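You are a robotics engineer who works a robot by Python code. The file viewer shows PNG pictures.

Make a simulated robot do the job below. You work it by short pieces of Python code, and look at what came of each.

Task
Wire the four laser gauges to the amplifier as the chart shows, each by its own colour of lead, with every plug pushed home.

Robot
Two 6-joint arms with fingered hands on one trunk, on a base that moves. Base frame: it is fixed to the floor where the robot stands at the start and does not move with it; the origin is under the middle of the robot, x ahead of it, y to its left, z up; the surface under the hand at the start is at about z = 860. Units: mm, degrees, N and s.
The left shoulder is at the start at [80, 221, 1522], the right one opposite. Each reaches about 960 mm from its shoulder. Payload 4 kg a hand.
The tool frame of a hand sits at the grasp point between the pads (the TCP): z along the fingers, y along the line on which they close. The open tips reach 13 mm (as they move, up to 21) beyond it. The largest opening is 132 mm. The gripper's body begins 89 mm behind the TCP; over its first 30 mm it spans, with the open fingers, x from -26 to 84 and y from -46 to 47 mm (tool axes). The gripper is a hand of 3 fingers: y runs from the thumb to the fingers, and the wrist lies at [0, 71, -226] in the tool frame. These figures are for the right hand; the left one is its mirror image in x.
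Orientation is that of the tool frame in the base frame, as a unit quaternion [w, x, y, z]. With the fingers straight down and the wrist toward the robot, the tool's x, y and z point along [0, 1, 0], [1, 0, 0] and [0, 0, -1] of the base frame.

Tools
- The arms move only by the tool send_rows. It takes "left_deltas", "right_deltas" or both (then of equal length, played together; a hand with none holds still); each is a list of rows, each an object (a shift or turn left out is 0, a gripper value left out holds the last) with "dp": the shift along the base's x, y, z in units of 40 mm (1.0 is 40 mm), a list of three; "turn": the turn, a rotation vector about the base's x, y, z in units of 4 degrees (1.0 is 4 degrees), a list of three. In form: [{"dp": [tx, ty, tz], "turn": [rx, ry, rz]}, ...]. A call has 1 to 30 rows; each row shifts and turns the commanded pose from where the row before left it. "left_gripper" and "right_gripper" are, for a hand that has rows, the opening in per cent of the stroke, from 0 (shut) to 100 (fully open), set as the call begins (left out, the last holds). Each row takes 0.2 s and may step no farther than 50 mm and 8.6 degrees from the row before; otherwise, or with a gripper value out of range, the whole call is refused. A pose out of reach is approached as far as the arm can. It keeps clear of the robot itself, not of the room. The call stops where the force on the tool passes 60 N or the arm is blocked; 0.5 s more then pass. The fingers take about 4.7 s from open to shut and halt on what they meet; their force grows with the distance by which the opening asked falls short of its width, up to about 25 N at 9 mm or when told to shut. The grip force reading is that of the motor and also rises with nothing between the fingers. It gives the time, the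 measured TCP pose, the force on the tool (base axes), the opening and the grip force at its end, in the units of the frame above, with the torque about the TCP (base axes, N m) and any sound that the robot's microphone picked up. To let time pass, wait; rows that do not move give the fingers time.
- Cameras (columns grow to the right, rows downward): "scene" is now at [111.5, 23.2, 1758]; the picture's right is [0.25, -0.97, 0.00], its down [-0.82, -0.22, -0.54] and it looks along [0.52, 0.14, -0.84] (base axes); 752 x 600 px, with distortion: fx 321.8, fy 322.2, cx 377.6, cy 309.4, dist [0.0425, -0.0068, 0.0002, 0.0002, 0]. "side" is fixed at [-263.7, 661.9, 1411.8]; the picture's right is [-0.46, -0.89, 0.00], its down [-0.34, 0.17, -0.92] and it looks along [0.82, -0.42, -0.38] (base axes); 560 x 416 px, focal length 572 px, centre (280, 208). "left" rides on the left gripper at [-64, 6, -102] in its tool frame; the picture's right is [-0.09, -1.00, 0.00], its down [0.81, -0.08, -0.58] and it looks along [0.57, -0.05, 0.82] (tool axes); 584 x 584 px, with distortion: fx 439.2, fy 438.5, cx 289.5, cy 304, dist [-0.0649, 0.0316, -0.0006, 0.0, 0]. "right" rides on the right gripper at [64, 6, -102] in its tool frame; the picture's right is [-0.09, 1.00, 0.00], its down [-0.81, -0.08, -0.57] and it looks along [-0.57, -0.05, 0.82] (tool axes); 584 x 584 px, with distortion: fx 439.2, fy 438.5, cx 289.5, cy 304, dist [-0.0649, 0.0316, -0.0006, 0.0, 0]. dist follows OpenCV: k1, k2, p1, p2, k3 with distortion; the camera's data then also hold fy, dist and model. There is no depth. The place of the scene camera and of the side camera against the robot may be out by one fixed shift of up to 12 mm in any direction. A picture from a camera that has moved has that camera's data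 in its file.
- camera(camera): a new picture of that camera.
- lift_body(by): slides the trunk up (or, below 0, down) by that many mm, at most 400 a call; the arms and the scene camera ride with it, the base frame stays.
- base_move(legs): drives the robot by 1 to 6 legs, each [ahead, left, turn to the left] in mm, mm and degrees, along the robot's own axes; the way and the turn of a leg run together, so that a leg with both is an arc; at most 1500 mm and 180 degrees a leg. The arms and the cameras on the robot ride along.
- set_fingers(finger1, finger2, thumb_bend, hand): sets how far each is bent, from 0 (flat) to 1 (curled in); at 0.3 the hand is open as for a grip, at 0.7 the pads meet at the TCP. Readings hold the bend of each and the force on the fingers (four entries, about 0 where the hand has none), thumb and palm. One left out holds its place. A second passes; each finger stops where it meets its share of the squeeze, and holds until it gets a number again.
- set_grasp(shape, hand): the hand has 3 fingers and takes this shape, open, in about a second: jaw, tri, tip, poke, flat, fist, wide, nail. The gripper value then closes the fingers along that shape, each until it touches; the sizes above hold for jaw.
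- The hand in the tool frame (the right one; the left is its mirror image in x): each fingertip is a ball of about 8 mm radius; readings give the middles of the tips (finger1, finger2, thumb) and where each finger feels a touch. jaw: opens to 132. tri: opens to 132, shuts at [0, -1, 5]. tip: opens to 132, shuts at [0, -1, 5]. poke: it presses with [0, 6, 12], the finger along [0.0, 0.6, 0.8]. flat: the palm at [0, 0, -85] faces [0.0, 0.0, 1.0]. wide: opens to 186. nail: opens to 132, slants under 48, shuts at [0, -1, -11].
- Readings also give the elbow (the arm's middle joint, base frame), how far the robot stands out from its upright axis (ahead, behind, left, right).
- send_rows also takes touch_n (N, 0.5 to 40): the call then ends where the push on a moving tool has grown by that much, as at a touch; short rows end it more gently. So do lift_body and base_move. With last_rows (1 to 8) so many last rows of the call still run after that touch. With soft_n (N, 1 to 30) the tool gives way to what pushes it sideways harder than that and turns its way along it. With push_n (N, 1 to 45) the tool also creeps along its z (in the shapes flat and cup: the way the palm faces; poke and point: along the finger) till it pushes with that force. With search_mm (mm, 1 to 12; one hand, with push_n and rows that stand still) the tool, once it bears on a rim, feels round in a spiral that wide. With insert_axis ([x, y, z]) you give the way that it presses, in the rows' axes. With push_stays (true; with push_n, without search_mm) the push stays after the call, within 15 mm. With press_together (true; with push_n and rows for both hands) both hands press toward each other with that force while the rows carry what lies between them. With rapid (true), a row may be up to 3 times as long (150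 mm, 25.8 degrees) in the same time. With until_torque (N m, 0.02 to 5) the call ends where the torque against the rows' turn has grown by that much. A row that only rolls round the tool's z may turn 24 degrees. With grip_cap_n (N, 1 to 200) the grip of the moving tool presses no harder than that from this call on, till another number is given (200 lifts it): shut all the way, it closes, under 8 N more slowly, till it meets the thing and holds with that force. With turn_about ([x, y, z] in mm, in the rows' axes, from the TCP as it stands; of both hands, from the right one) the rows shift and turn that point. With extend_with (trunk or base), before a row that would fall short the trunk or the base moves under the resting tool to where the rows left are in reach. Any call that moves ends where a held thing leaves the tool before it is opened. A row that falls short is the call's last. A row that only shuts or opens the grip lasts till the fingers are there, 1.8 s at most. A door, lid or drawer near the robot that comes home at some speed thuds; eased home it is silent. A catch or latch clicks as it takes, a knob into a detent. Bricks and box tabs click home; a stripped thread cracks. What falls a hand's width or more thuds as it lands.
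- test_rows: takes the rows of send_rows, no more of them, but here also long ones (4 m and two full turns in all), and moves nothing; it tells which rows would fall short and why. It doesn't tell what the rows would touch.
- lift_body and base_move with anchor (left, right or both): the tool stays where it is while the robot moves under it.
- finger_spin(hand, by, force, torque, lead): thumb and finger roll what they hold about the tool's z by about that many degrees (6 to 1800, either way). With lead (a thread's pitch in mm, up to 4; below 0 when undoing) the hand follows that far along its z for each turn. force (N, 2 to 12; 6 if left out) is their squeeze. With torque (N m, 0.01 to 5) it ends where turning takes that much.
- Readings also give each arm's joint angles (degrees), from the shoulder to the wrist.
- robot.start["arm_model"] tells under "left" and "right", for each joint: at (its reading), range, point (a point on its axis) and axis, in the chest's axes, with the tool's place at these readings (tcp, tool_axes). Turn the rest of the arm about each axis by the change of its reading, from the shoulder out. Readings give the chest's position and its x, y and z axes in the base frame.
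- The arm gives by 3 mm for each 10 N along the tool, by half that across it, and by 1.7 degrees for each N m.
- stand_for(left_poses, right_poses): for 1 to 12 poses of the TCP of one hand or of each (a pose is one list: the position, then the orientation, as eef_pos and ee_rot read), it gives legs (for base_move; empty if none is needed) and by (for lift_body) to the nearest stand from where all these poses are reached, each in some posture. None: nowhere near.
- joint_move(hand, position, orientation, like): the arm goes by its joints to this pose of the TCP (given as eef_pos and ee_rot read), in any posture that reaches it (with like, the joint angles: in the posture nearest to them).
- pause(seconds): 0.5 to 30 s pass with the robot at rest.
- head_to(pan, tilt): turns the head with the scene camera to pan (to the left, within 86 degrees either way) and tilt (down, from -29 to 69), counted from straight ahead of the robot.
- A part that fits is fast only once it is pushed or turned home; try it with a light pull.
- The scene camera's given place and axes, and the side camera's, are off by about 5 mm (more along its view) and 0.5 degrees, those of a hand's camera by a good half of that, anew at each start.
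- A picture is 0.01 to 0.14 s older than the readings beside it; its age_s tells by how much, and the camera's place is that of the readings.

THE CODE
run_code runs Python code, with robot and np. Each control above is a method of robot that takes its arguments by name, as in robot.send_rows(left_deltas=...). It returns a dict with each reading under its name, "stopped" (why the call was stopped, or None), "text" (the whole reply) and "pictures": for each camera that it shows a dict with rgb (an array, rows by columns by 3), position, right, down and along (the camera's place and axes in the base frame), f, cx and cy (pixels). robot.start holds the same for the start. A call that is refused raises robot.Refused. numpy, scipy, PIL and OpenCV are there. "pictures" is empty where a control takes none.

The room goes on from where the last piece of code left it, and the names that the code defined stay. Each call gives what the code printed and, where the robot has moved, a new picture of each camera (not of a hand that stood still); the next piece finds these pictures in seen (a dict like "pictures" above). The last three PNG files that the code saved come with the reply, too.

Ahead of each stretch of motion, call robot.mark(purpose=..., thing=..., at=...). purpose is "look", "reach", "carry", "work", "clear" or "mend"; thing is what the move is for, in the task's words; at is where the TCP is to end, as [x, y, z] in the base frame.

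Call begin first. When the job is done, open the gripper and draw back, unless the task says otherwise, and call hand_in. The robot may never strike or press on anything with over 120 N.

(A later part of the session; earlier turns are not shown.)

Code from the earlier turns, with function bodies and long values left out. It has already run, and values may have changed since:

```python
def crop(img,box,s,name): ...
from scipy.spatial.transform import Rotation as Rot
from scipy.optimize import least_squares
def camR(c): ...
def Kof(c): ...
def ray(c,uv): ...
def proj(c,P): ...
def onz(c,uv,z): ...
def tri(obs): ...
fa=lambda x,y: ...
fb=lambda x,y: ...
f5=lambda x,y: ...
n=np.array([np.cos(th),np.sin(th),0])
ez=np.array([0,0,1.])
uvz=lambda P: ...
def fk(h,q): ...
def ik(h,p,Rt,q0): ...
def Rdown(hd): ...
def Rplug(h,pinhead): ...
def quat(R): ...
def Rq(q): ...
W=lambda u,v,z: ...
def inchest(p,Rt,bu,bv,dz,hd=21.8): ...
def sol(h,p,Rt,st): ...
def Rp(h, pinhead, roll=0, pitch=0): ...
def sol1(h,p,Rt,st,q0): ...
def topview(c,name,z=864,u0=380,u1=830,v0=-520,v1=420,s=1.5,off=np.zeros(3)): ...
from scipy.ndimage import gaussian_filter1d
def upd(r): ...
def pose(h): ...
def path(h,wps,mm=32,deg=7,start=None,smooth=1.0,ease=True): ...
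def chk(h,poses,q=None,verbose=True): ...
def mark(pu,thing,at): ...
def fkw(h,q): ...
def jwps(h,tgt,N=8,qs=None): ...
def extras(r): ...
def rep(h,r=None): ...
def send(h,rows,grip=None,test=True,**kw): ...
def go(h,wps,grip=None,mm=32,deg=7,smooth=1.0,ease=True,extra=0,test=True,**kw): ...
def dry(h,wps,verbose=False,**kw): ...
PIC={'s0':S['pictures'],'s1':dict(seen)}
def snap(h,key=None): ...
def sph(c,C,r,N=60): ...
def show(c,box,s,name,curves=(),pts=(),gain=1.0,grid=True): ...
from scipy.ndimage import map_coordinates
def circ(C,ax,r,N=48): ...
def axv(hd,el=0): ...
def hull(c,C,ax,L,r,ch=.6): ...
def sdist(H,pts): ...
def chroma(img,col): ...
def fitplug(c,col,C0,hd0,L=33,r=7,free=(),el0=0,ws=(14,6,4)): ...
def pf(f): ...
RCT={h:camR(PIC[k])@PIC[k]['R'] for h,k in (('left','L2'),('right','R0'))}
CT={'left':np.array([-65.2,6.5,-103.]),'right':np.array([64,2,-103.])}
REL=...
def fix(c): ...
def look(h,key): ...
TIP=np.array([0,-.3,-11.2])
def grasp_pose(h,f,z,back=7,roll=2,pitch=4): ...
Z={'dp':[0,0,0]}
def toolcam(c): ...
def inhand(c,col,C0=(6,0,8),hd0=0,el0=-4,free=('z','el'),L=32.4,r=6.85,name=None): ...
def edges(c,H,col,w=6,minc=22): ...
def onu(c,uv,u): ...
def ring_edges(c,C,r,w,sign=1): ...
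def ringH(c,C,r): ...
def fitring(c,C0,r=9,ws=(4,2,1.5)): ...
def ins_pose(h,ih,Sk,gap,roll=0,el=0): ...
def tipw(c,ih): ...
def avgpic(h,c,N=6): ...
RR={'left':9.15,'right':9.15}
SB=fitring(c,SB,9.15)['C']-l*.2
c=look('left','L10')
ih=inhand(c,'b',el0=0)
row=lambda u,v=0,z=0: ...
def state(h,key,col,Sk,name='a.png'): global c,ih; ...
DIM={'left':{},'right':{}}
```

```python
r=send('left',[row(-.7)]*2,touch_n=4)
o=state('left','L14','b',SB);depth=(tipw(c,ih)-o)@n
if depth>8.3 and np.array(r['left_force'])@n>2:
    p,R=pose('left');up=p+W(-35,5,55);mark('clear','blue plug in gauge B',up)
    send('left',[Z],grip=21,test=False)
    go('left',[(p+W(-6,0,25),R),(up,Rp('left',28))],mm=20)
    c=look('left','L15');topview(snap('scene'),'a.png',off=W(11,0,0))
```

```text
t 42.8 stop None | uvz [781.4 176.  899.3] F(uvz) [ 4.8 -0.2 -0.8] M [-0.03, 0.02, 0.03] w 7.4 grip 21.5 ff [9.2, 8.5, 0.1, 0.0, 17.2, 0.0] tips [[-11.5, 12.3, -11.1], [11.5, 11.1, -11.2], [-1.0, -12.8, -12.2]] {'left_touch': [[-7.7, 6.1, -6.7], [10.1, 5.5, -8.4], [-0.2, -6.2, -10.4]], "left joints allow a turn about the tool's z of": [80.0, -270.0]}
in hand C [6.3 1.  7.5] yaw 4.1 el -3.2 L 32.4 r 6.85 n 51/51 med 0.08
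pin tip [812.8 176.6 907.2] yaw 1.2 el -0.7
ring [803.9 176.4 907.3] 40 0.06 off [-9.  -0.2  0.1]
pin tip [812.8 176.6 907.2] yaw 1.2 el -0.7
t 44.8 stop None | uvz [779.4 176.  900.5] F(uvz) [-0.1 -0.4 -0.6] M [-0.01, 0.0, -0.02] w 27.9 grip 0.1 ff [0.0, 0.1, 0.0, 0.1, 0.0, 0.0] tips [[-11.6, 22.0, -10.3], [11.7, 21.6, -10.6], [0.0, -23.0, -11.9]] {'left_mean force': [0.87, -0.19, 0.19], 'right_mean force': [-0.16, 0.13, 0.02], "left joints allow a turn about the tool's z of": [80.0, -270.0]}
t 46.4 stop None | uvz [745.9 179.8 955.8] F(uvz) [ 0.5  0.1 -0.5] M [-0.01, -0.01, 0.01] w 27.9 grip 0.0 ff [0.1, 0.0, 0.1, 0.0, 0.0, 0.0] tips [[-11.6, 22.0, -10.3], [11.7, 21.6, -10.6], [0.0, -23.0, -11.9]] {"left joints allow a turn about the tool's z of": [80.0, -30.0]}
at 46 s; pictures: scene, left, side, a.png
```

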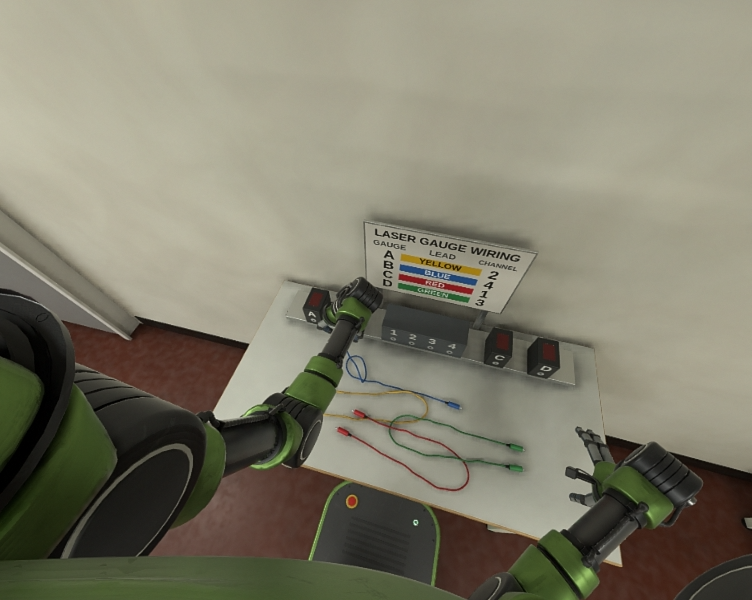

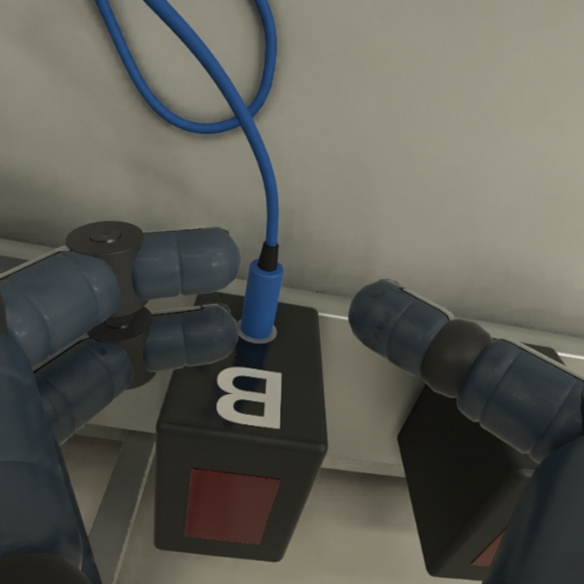

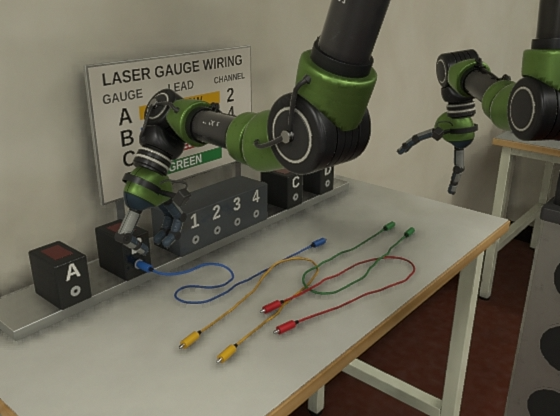

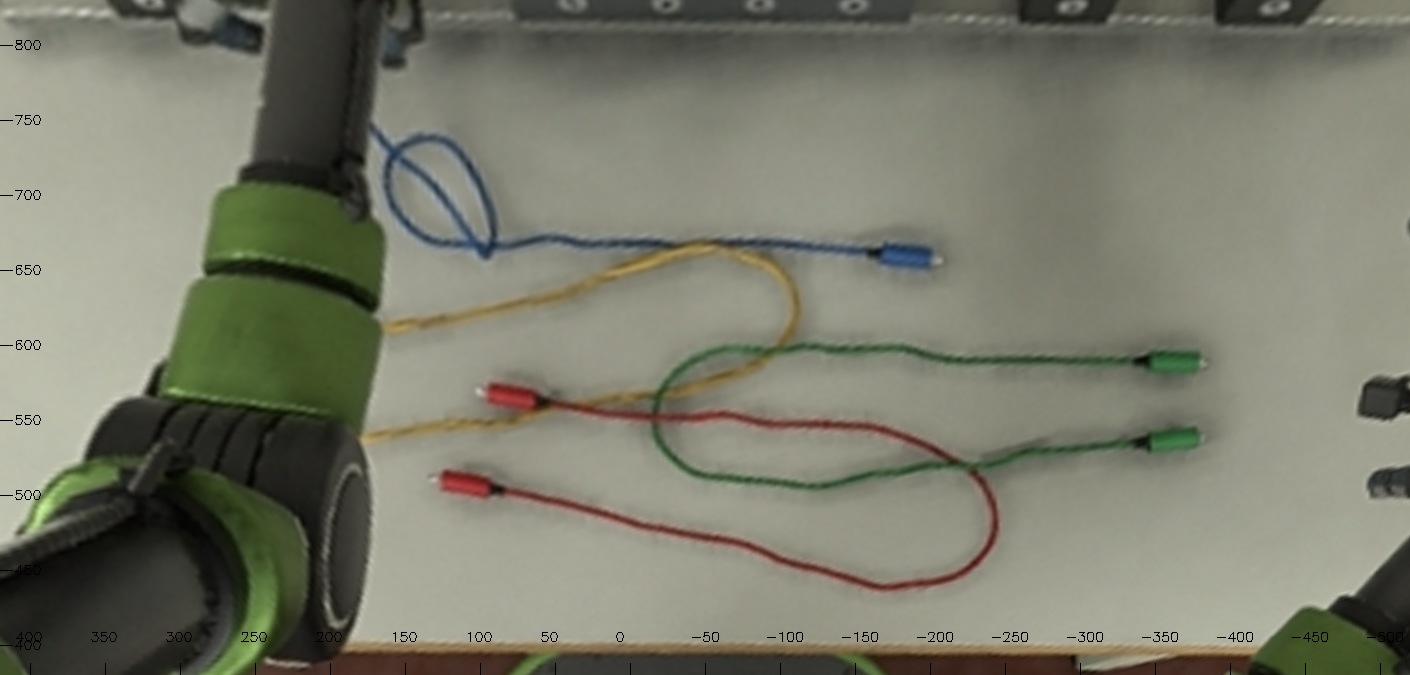

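```python
def pre_pose(h,u,v,hd,z=905,roll=8,back=8):
    R=Rp(h,hd,roll,1);m=W(u,v,z)-axv(hd)*back;return m-R@TIP,R
def rows2(wl,wr,**kw):
    a,_=path('left',wl,**kw);b,_=path('right',wr,**kw);N=max(len(a),len(b))
    return a+[Z]*(N-len(a)),b+[Z]*(N-len(b))
def go2(wl,wr,gl=None,gr=None,**kw):
    a,b=rows2(wl,wr,**kw);t=robot.test_rows(left_deltas=a,right_deltas=b)['text']
    if 'short' in t: raise RuntimeError(t)
    k={}
    if gl is not None:k['left_gripper']=gl
    if gr is not None:k['right_gripper']=gr
    r=upd(robot.send_rows(left_deltas=a,right_deltas=b,**k));rep('left',r);rep('right',r);return r
wr=[(W(625,-270,950),Rp('right',-70,19)),pre_pose('right',659,-185,-72,905,8)]
dry('right',wr+[pre_pose('right',659,-185,-72,870,1)],True)
wl=[(W(660,215,940),Rp('left',80,10)),pre_pose('left',599,238,118,905,10)]
dry('left',wl+[pre_pose('left',599,238,118,870,2)],True)
```

```text
[ 560.4 -449.1  987.3] [  36.8  -15.2    0.   112.9   -7.9 -107.7  -38.8] 0.0
[ 570.5 -421.1  981.4] [  30.2  -15.6    0.   112.5   -7.3 -108.8  -31.8] 0.0
[ 580.6 -393.   975.6] [  23.6  -15.5    0.   111.5   -6.3 -110.   -24.8] 0.0
[ 590.7 -364.9  969.8] [  17.2  -14.7    0.   110.    -5.  -111.1  -17.7] 0.0
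[ 600.9 -336.9  963.9] [  11.   -13.5    0.   108.    -3.4 -112.2  -10.9] 0.0
[ 611.  -308.8  958.1] [   5.2  -11.7    0.   105.6   -1.5 -113.1   -4.4] 0.0
[ 621.1 -281.1  951.3] [  -0.    -9.4    0.   102.4    0.5 -113.7    1.7] 0.0
[ 630.9 -255.   940.3] [  -4.5   -6.2    0.    97.5    2.5 -114.1    7.1] 0.0
[ 640.6 -230.2  925.9] [  -8.2   -2.3    0.    91.     4.6 -114.1   11.8] 0.0
[ 650.2 -205.7  910.9] [ -11.4    2.1    0.    83.4    6.8 -113.5   15.8] 0.0
[ 658.  -185.5  893.2] [ -13.5    6.9    0.    74.2    8.8 -112.2   18.4] 0.0
[ 660.1 -177.8  867.6] [ -13.7   12.8    0.    61.1   10.1 -110.    18. ] 0.0
[ 660.  -177.2  858.8] [ -13.5   15.     0.    56.1   10.4 -108.9   17.5] 0.0
13 rows; end q [ -13.5   15.     0.    56.1   10.4 -108.9   17.5]
every row is in reach
right fingertips at the last pose, as now bent (base frame): [[745.0, 115.0, 855.0], [752.0, 92.0, 856.0], [607.0, 58.0, 854.0]]
[740.7 182.5 954.4] [ -5.5  12.1   0.   76.6 -38.  -98.3 -77. ] 0.0
[729.8 186.9 952.4] [  -4.3   11.     0.    78.1  -36.1 -101.2  -72.4] 0.0
[718.9 191.3 950.5] [  -3.1    9.7    0.    79.6  -33.9 -103.8  -67.7] 0.0
[708.  195.7 948.5] [  -1.7    8.4    0.    81.1  -31.6 -106.3  -63. ] 0.0
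[697.1 200.1 946.6] [  -0.2    7.1    0.    82.7  -29.1 -108.4  -58.2] 0.0
[686.1 204.5 944.7] [   1.4    5.6    0.    84.3  -26.3 -110.3  -53.3] 0.0
[675.2 208.9 942.7] [   3.1    4.1    0.    86.   -23.4 -112.   -48.3] 0.0
[664.4 213.1 940.1] [   4.8    2.6    0.    87.5  -20.5 -113.3  -43.2] 0.0
[653.9 216.5 934.8] [   6.1    1.2    0.    88.1  -17.7 -114.1  -37.4] 0.0
[643.7 219.4 927.1] [   7.1    0.1    0.    88.1  -15.1 -114.5  -31. ] 0.0
[633.6 222.1 919. ] [   8.1   -1.     0.    87.9  -12.3 -114.6  -24.5] 0.0
[623.4 224.8 911. ] [   9.1   -2.1    0.    87.8   -9.5 -114.4  -18.2] 0.0
[613.4 227.5 902.7] [  10.3   -3.1    0.    87.5   -6.7 -113.9  -12. ] 0.0
[604.9 229.6 890.5] [  11.1   -3.     0.    85.1   -4.5 -113.3   -7. ] 0.0
[601.1 230.3 867.2] [  11.2    0.8    0.    76.3   -3.9 -113.1   -4.9] 0.0
[600.5 230.3 858.8] [  11.2    2.5    0.    72.5   -3.9 -112.9   -4.7] 0.0
16 rows; end q [  11.2    2.5    0.    72.5   -3.9 -112.9   -4.7]
every row is in reach
left fingertips at the last pose, as now bent (base frame): [[496.0, 435.0, 869.0], [485.0, 457.0, 869.0], [451.0, 425.0, 868.0]]
at 46 s; pictures: scene, side
```

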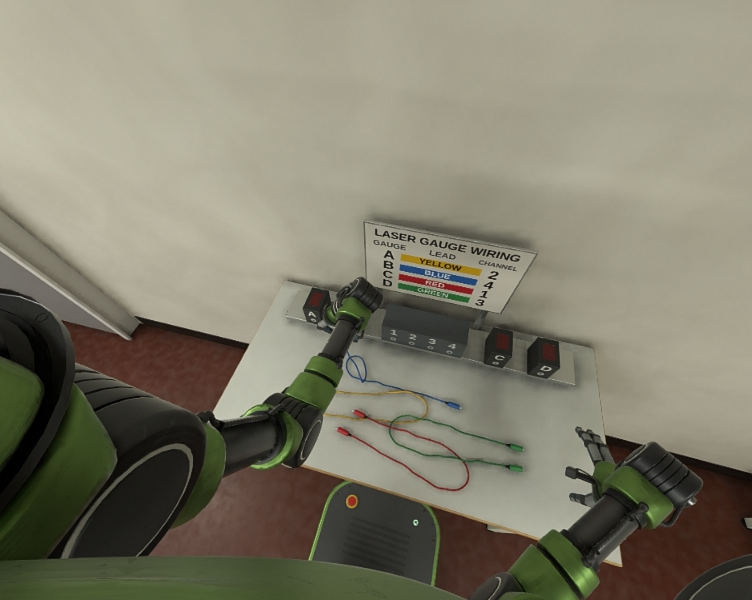

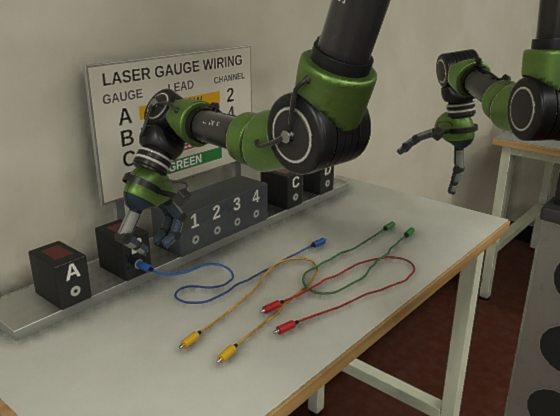

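```python
wr=[(W(625,-270,950),Rp('right',-70,21)),pre_pose('right',659,-185,-72,912,10)]
wl=[(W(660,215,940),Rp('left',80,12)),pre_pose('left',599,238,118,910,12)]
mark('reach','blue lead, second plug',wr[-1][0])
upd(robot.set_grasp(shape='nail',hand='right'))
go2(wl,wr,gr=21,mm=20,deg=6)
cl=look('left','L16');c=look('right','R1')
show(c,(150,170,450,400),4,'a.png',[sph(c,c['tcp']+c['R']@t,8) for t in c['tips']],gain=1.5)
show(cl,(150,170,450,400),4,'b.png',[sph(cl,cl['tcp']+cl['R']@t,8) for t in cl['tips']],gain=1.5)
```

```text
t 51.5 stop None | uvz [599.8 231.7 896.7] F(uvz) [-0.3 -0.3  0.1] M [-0.01, 0.0, 0.0] w 27.9 grip 0.0 ff [0.0, 0.0, 0.0, 0.1, 0.0, 0.0] tips [[-11.6, 22.0, -10.3], [11.7, 21.6, -10.6], [0.0, -23.0, -11.9]] {"left joints allow a turn about the tool's z of": [160.0, -170.0], "right joints allow a turn about the tool's z of": [150.0, -200.0]}
t 51.5 stop None | uvz [ 662.1 -177.   902.5] F(uvz) [ 0.  -0.4 -0.1] M [0.01, 0.02, 0.0] w 27.6 grip 0.1 ff [0.1, 0.1, 0.0, 0.1, 0.0, 0.0] tips [[12.2, 21.4, -11.1], [-12.0, 22.0, -10.8], [0.0, -22.6, -11.5]] {"left joints allow a turn about the tool's z of": [160.0, -170.0], "right joints allow a turn about the tool's z of": [150.0, -200.0]}
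at 51 s; pictures: scene, right, left, side, a.png, b.png
```

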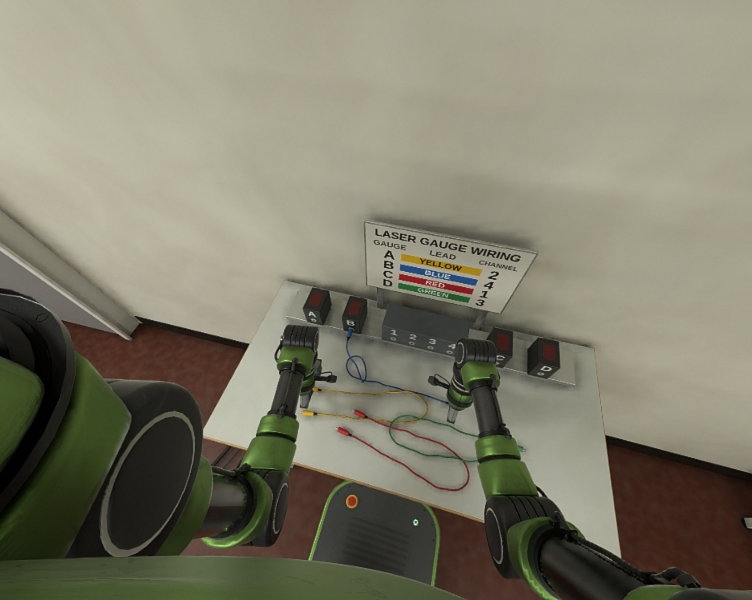

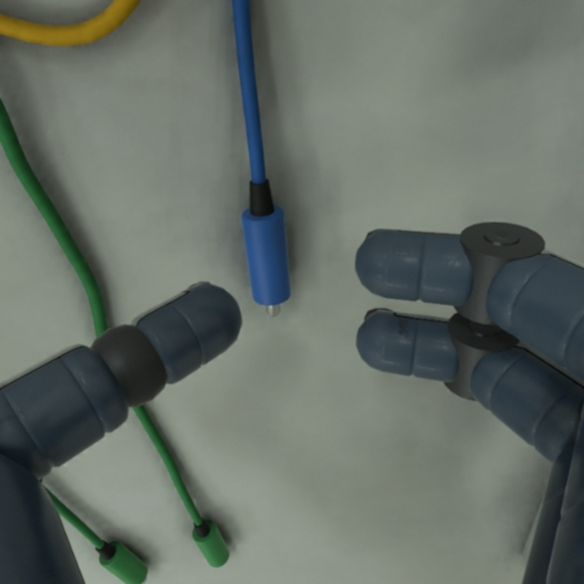

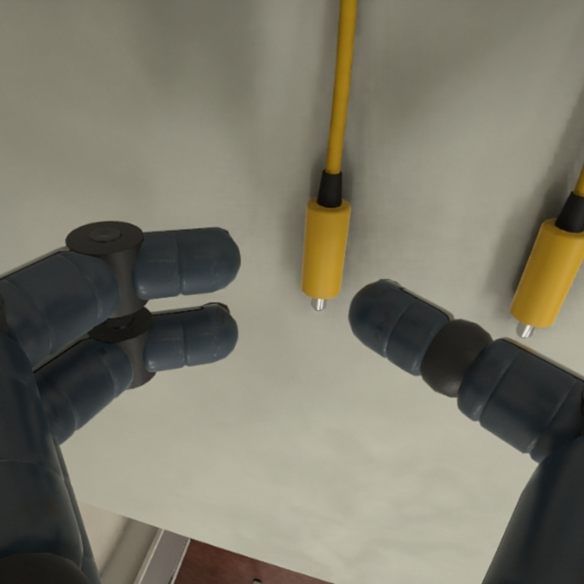

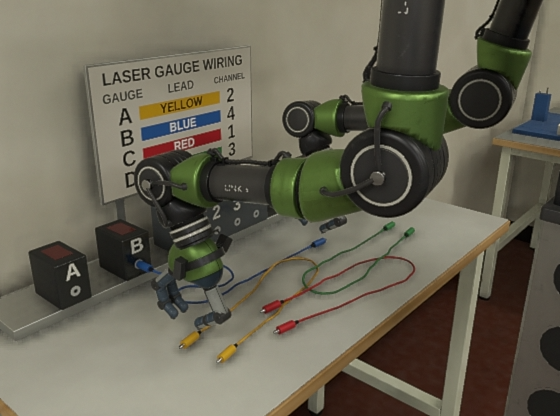

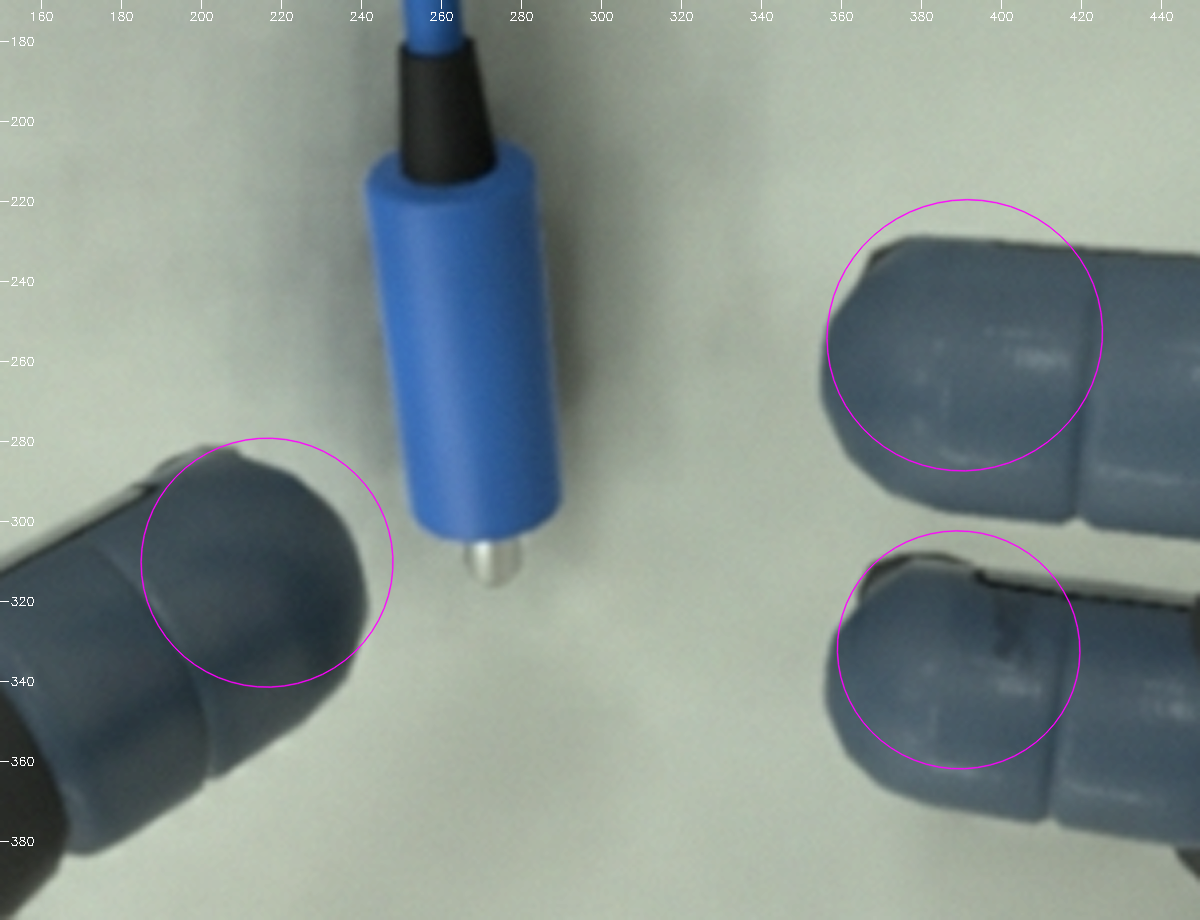

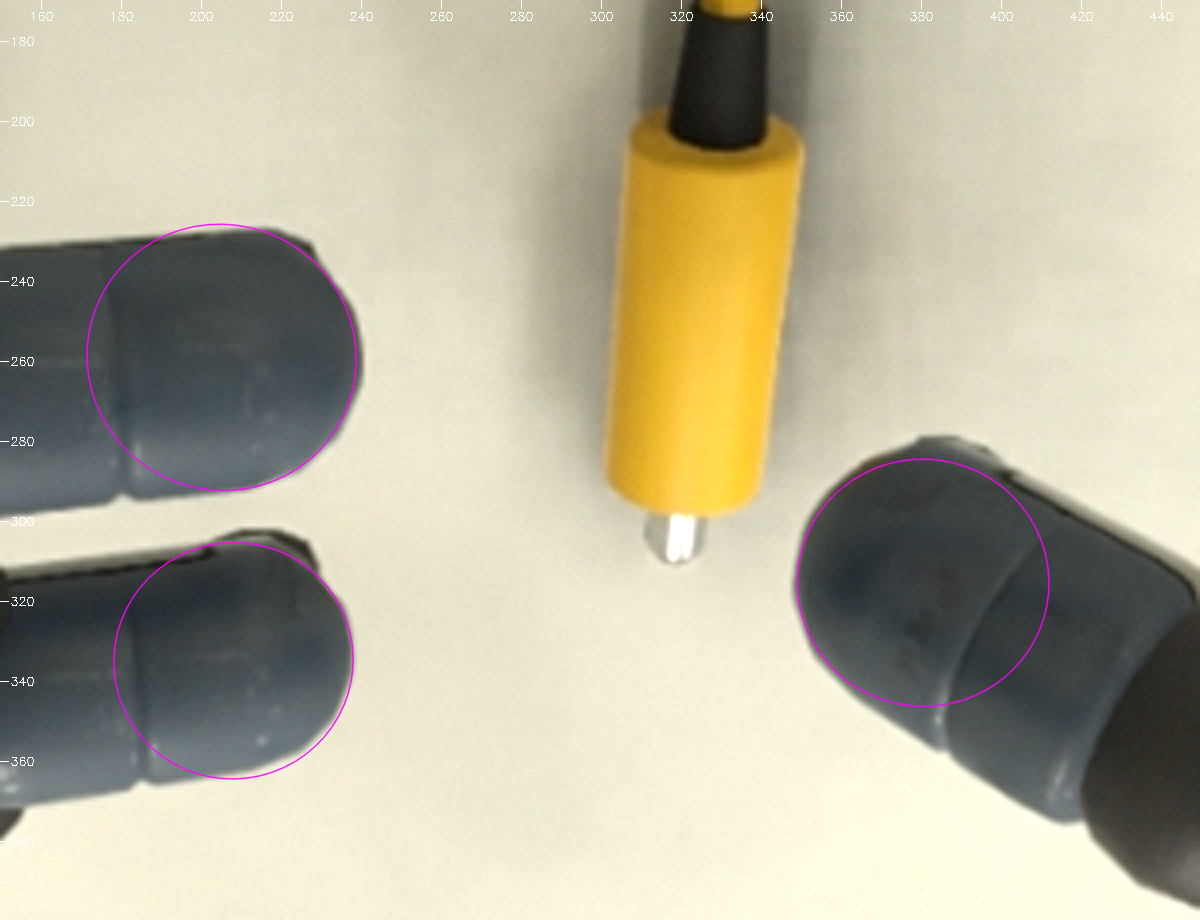

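```python
dl,Fl=toolcam(cl)
feat=[((206,259),(390,264),-12),((207.5,334.5),(387,342),12),((380,315),(209,320),0),((180,293.5),(419.5,299),-5.5),((185,364),(413,373.5),18),((386.5,356.5),(201.5,363.5),6.5),((104.5,238),(502,239.5),-22.5),((54,217),(548.5,217),-12),((70,287),(530.5,290),12),((512,290),(72,292),0)]
P3=[]
for a,b,x in feat:
    o,d=ray(dl,a);P=Fl@(o+d*(x-o[0])/d[0]);P3.append(P*[-1,1,1])
P3=np.array(P3);print(P3)
R0r=RCT['right'].copy()
def res(x):
    d=dict(c);d['position']=x[:3];d['right'],d['down'],d['along']=Rot.from_rotvec(np.radians(x[3:])).as_matrix()@R0r
    return np.r_[(proj(d,P3)-np.array([f[1] for f in feat])).ravel(),x[3:]/.2]
s=least_squares(res,[64,2,-103,0,0,0]);print(np.round(s.x,2).tolist(),s.fun)
CT['right']=s.x[:3]
c=PIC['R1']=fix(PIC['R1']);PIC['R0']=fix(PIC['R0'])
f=fitplug(c,'b',onz(c,(265,256),867.3),-72,free=('L','r'));pf(f)
for uv,hd in (((347,122),-69),((250,171),-62)): pf(fitplug(PIC['R0'],'g',onz(PIC['R0'],uv,867.3),hd,free=('L','r')))
pf(fitplug(c,'g',onz(c,(211,544),867.3),-69,free=('L','r'),ws=(5,3,3)))
pf(fitplug(cl,'y',onz(cl,(325,248),867.3),118,free=('L','r')))
```

```text
[[ 12.   21.7 -10.9]
 [-12.   21.8 -10.2]
 [ -0.  -23.  -11.8]
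 [  5.5  27.1 -16.9]
 [-18.   27.1 -16.1]
 [ -6.5 -24.6 -20.5]
 [ 22.5  40.  -23.8]
 [ 12.   65.2   5.3]
 [-12.   66.3   7.4]
 [ -0.  -66.9   6.2]]
[63.47, 3.56, -98.4, -0.0, 0.38, 0.15] [ 1.7 -1.8  1.  -1.3 -0.5  0.4 -0.3 -0.5 -1.3 -1.9  0.4  0.5  0.4  1.
  0.2  1.2 -1.   0.9 -1.2  1.7 -0.   1.9  0.7]
C [ 657.3 -184.4  867.3] hd -73.4 el 0.0 L 32.55 r 6.90 n 94/94 med 0.10
C [ 589.5 -363.2  867.3] hd -68.3 el 0.0 L 30.91 r 6.90 n 120/127 med 0.10
C [ 537.2 -362.7  867.3] hd -61.9 el 0.0 L 31.18 r 6.94 n 117/120 med 0.07
C [ 589.6 -360.9  867.3] hd -68.3 el 0.0 L 31.20 r 6.84 n 51/51 med 0.05
C [595.  234.5 867.3] hd 121.2 el 0.0 L 32.22 r 6.85 n 160/160 med 0.06
at 51 s; pictures: none, as the robot has not moved
```

```python
RCN={h:RCT[h].copy() for h in RCT}
def res(x):
    d=dict(c);d['position']=x[:3];d['right'],d['down'],d['along']=Rot.from_rotvec(np.radians(x[3:])).as_matrix()@R0r
    return np.r_[(proj(d,P3)-np.array([f[1] for f in feat])).ravel(),x[3:]/np.array([.15,.15,.4])]
s=least_squares(res,[64,2,-103,0,0,0]);CT['right']=s.x[:3];RCT['right']=Rot.from_rotvec(np.radians(s.x[3:])).as_matrix()@R0r
def fix(c):
    h=c['hand'];c=dict(c)
    if 'raw' not in c: c['raw']=(c['position'],camR(c),c['tcp'],c['R'])
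    pos,Rc,tcp,R=c['raw']
    R2=Rot.from_matrix([R,Rc.T@RCN[h]]).mean().as_matrix()
    t=.5*tcp+.5*(pos-R2@np.mean(REL[h],0))
    c['tcp'],c['R']=t,R2;c['position']=t+R2@CT[h];c['right'],c['down'],c['along']=RCT[h]@R2.T
    return c
CDIM={'b':dict(L=32.4,r=6.85),'g':dict(L=31.3,r=6.9),'y':dict(L=32.2,r=6.85),'r':dict(L=32.,r=6.87)}
def descend(h,col,C0,hd0,thing,roll=1,back=8,pitch=1,dz=0):
    global c,f
    c=look(h,'t');f=fitplug(c,col,np.r_[C0[:2],867.3+dz],hd0,free=('L','r'));pf(f)
    assert f['n']>50 and f['med']<.4 and abs(f['L']-32)<2
    g=grasp_pose(h,f,874+dz,back,roll,pitch);mark('reach',thing,g[0]-4*ez)
    go(h,[g],mm=14,deg=4)
    c=look(h,'t');f=fitplug(c,col,f['C'],f['hd'],free=('L','r'));pf(f)
    g=grasp_pose(h,f,874+dz,back,roll,pitch);d=(g[0]+g[1]@TIP)-(c['tcp']+c['R']@TIP);print('rest',uvz(d));d[2]=0
    DIM[h]=dict(L=f['L'],r=f['r'])
    return d
def pinch(h,col,d):
    global c,ih
    assert np.linalg.norm(d)<4
    send(h,[{'dp':[float(x) for x in d/40]},Z,Z],test=False,push_n=3)
    r=send(h,[Z]*3,grip=0,test=False,push_n=3,grip_cap_n=5)
    c=look(h,'t');ih=inhand(c,col,C0=(8,0,7.5),el0=0,name='a.png',**DIM[h])
d=descend('right','b',f['C'],f['hd'],'blue lead, second plug')
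pinch('right','b',d)
```

```text
C [ 656.5 -183.9  867.3] hd -73.4 el 0.0 L 32.42 r 6.88 n 95/95 med 0.12
t 52.9 stop None | uvz [ 657.5 -176.7  862.1] F(uvz) [-0.2  1.3 -0.3] M [0.0, -0.04, 0.01] w 27.6 grip 0.0 ff [0.1, 0.1, 0.0, 0.1, 0.0, 0.1] tips [[12.2, 21.4, -11.1], [-12.0, 22.0, -10.8], [0.0, -22.6, -11.5]] {"right joints allow a turn about the tool's z of": [150.0, -190.0]}
C [ 657.1 -183.3  867.3] hd -73.8 el 0.0 L 32.36 r 6.89 n 107/107 med 0.10
rest [0.9 0.5 0.9]
t 53.9 stop None | uvz [ 658.5 -176.1  859.7] F(uvz) [ 0.7 -0.6  0.7] M [-0.01, 0.03, 0.03] w 27.6 grip 0.0 ff [0.0, 0.0, 0.1, 0.0, 0.0, 0.0] tips [[12.2, 21.4, -11.1], [-12.0, 22.0, -10.8], [0.0, -22.6, -11.5]] {'left_mean force': [0.03, 0.13, 0.0], 'right_mean force': [0.31, 0.23, 0.13], "right joints allow a turn about the tool's z of": [150.0, -190.0]}
t 56.9 stop None | uvz [ 658.2 -176.3  857.5] F(uvz) [-0.2  0.1  4.4] M [-0.03, -0.02, 0.01] w 7.8 grip 5.0 ff [2.0, 2.9, 0.1, 0.1, 5.1, 0.0] tips [[11.7, 11.0, -10.7], [-11.5, 11.5, -10.7], [-0.1, -13.0, -10.8]] {'left_mean force': [0.25, -0.38, -0.15], 'right_mean force': [-0.09, -0.42, 3.19], 'right_touch': [[8.7, 4.8, -8.6], [-10.4, 5.8, -9.5], [0.1, -6.3, -9.2]], "right joints allow a turn about the tool's z of": [150.0, -190.0]}
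in hand C [ 8.6 -0.8  9.1] yaw -4.1 el -2.5 L 32.4 r 6.89 n 55/56 med 0.06
at 57 s; pictures: scene, right, side, a.png
```

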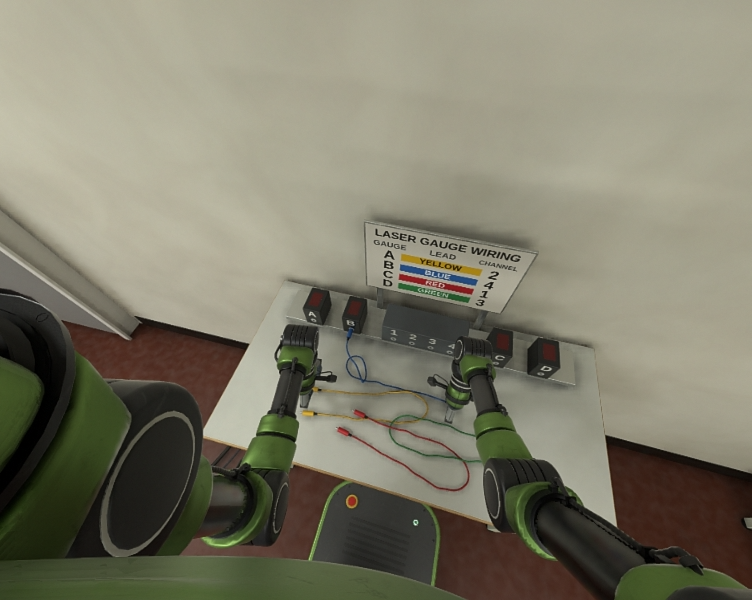

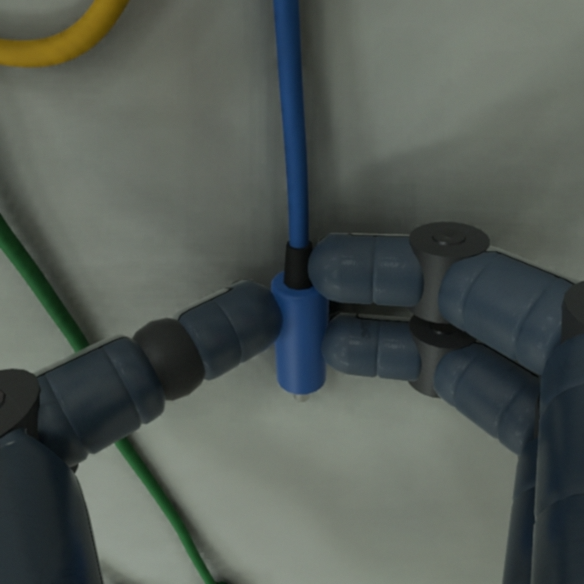

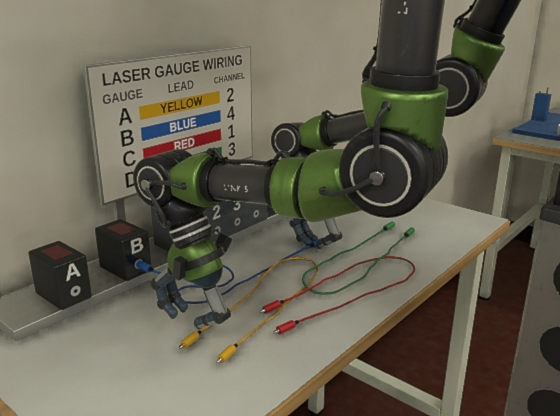

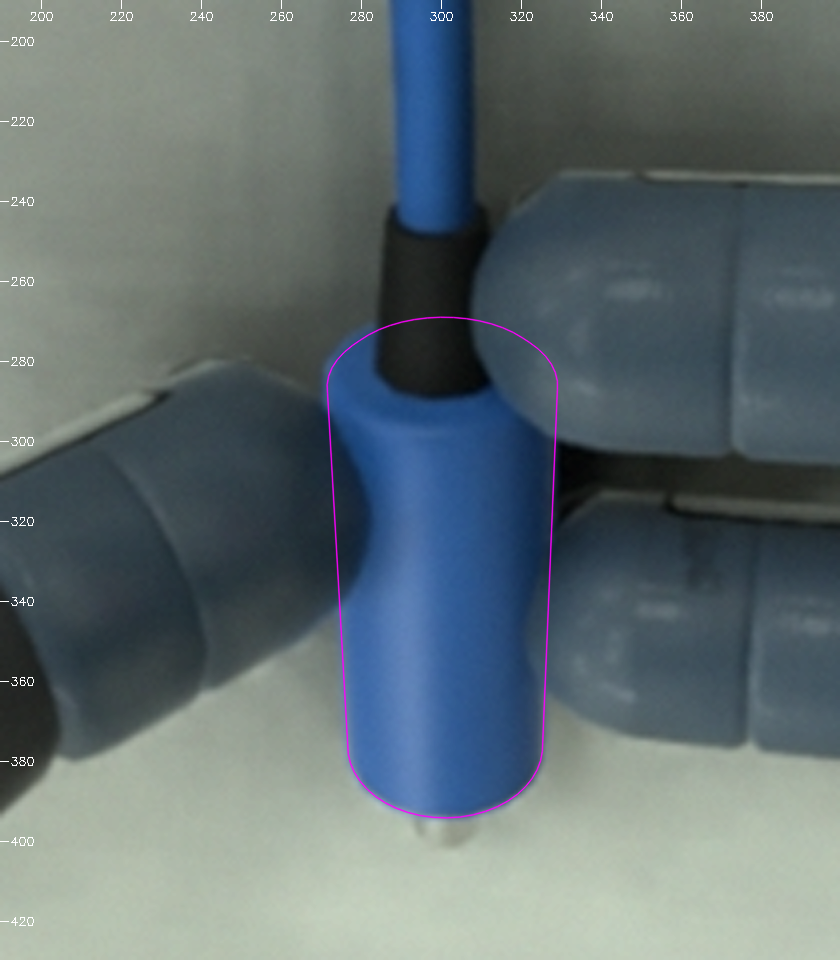

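```python
def edges(c,H,col,w=6,minc=18):
    ch=chroma(c['rgb'],col)
    Hc=np.r_[H,H[:1]];s=np.r_[0,np.cumsum(np.linalg.norm(np.diff(Hc,axis=0),axis=1))];o=[]
    at=lambda t:np.array([np.interp(t%s[-1],s,Hc[:,0]),np.interp(t%s[-1],s,Hc[:,1])])
    ex=[]
    if 'tips' in c:
        d,F=toolcam(c)
        for t in c['tips']:
            uv=sph(d,F@t,9.1);m=uv.mean(0);ex.append((m,np.linalg.norm(uv-m,axis=1).mean()))
    for t in np.arange(0,s[-1],1.5):
        p=at(t);e=at(t+1)-at(t-1);nn=np.array([e[1],-e[0]]);nn/=np.linalg.norm(nn)
        d=np.arange(-w-3,w+3.01,.25);Q=p+d[:,None]*nn
        if Q.min()<0 or Q[:,0].max()>ch.shape[1]-1 or Q[:,1].max()>ch.shape[0]-1: continue
        v=map_coordinates(ch,[Q[:,1],Q[:,0]],order=1);g=-gaussian_filter1d(v,3,order=1);i=12+np.argmax(g[12:-12])
        if i in (12,len(d)-13) or v[i-10]-v[i+10]<minc or v[i+12]>.45*v[i-10]: continue
        if any(np.linalg.norm(Q[i]-m)<r for m,r in ex): continue
        dd=.5*(g[i-1]-g[i+1])/(g[i-1]-2*g[i]+g[i+1]-1e-9)
        o.append(Q[i]+nn*.25*dd)
    return np.array(o)
ih=inhand(c,'b',C0=(8,0,8),el0=0,**DIM['right']);inhand(PIC['L9'],'b',el0=0)
SV={'A':305,'B':176.4,'1':36.5,'2':-23.5,'3':-83.5,'4':-143.5,'C':-282,'D':-411}
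SK={k:W(803.5,v,907.4) for k,v in SV.items()}
mark('carry','blue plug to channel 4',ins_pose('right',ih,SK['4'],0)[0])
p,R=pose('right')
r1,o1=path('right',[(p+ez*22,Rp('right',f['hd'],3,1))],mm=8,ease=False)
w=[(W(690,-165,905),Rp('right',-30,8)),ins_pose('right',ih,SK['4']+ez*4,30,roll=8)]
r2,o2=path('right',w,mm=20,deg=6,start=o1[-1]);print(chk('right',o1+o2+[ins_pose('right',ih,SK['4'],-14,roll=8)],verbose=False))
send('right',r1+r2,grip=0,grip_cap_n=18)
o=state('right','R2','b',SK['4'])
```

```text
in hand C [ 7.9 -0.8  9.5] yaw -4.0 el -1.1 L 32.4 r 6.89 n 95/95 med 0.13
in hand C [6.  0.9 7.6] yaw 2.9 el -2.5 L 32.4 r 6.85 n 87/87 med 0.10
[-20.2  25.4   0.   48.3 -31.4 -83.3 -67. ]
t 62.4 stop None | uvz [ 738.6 -141.6  902. ] F(uvz) [ 0.3  0.2 -0.5] M [-0.03, -0.05, -0.03] w 6.9 grip 17.8 ff [6.1, 7.7, 0.0, 0.0, 13.5, 0.0] tips [[11.7, 10.0, -12.2], [-11.5, 11.5, -10.7], [0.3, -11.0, -13.3]] {'right_touch': [[10.3, 5.0, -8.6], [-10.8, 6.7, -10.1], [-0.9, -5.0, -10.9]], "right joints allow a turn about the tool's z of": [250.0, -90.0]}
in hand C [ 9.4 -0.4  7.7] yaw -4.9 el 4.2 L 32.4 r 6.89 n 85/85 med 0.21
pin tip [ 773.4 -144.   912.5] yaw -1.6 el 5.3
ring [ 804.4 -145.1  906.9] 72 0.07 off [31.  -1.1 -5.6]
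at 62 s; pictures: scene, right, side, a.png
```

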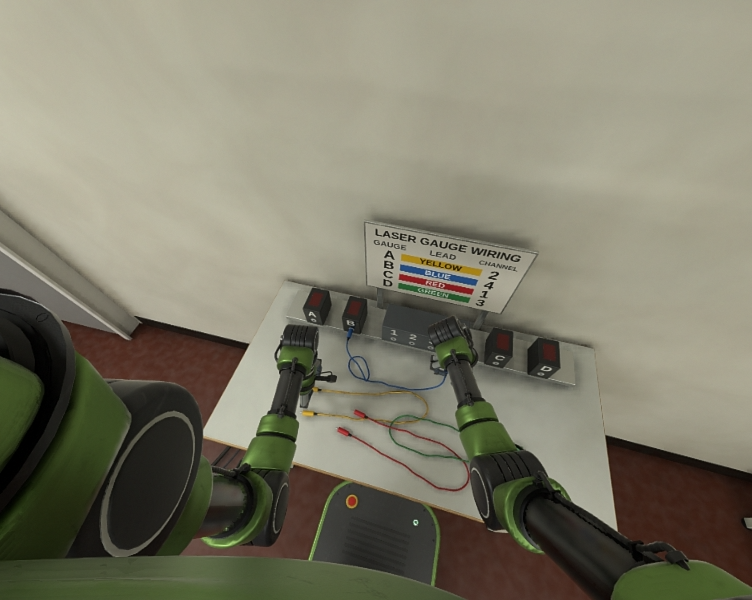

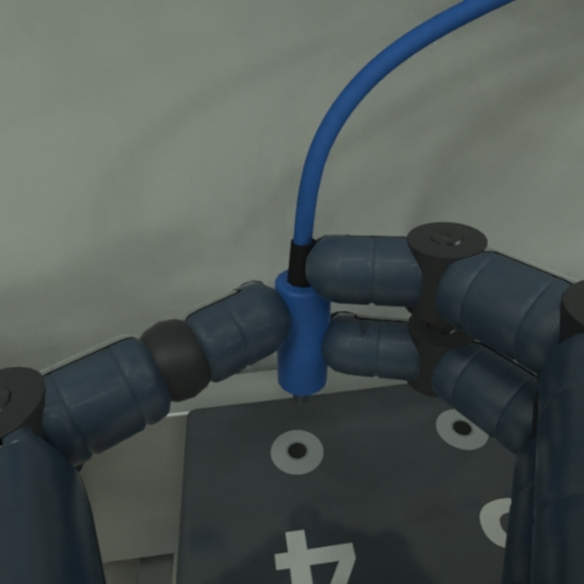

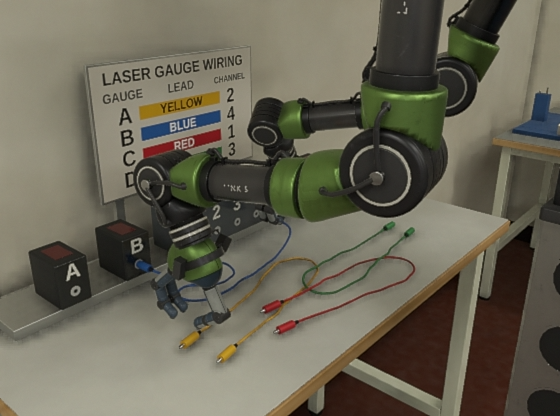

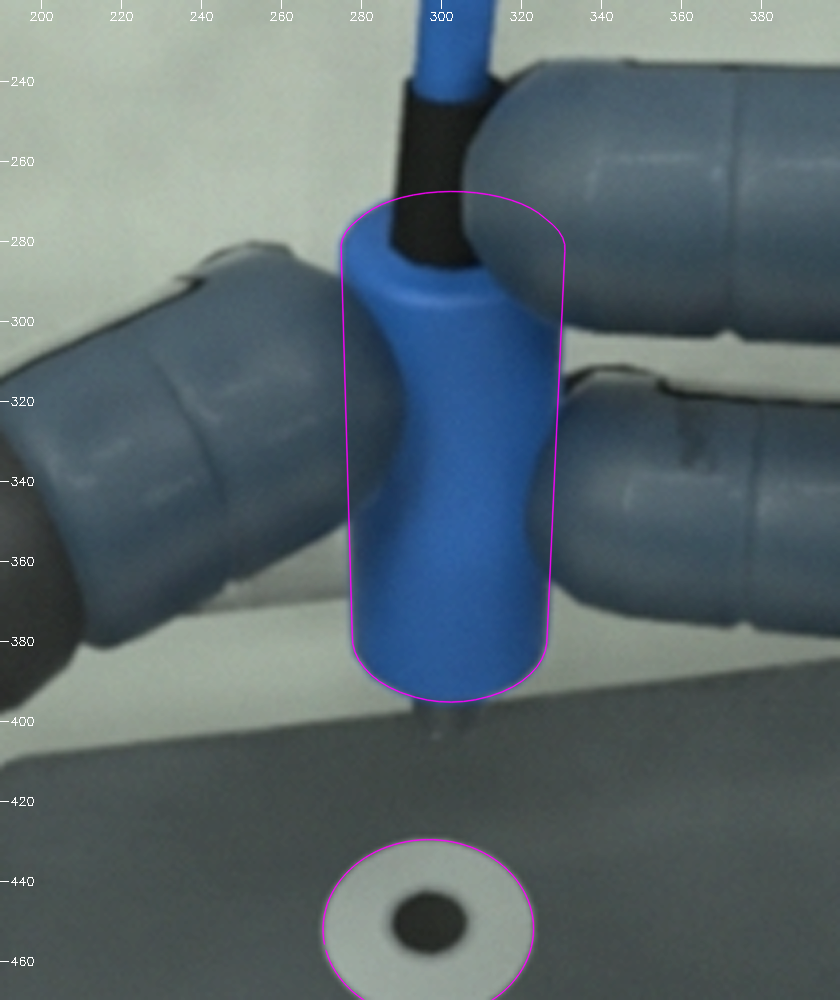

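```python
go('right',[ins_pose('right',ih,o,14,roll=8,el=1.5),ins_pose('right',ih,o,5.5,roll=8,el=1.5)],mm=9)
o=state('right','R3','b',o)
```

```text
t 63.8 stop None | uvz [ 761.4 -144.8  899.4] F(uvz) [-0.3  1.   0.2] M [0.0, 0.0, -0.03] w 6.9 grip 18.2 ff [6.2, 7.9, 0.1, 0.0, 13.4, 0.1] tips [[11.7, 10.0, -12.2], [-11.5, 11.5, -10.7], [0.3, -11.0, -13.3]] {'right_touch': [[11.2, 5.5, -9.3], [-11.1, 7.3, -10.7], [-0.9, -4.9, -10.7]], "right joints allow a turn about the tool's z of": [70.0, -90.0]}
in hand C [ 9.  -0.3  8.1] yaw -4.9 el 4.1 L 32.4 r 6.89 n 87/87 med 0.14
pin tip [ 796.1 -145.2  907.4] yaw -0.0 el 1.5
ring [ 803.6 -145.3  906.5] 65 0.09 off [ 7.5 -0.2 -0.9]
at 64 s; pictures: scene, right, side, a.png
```

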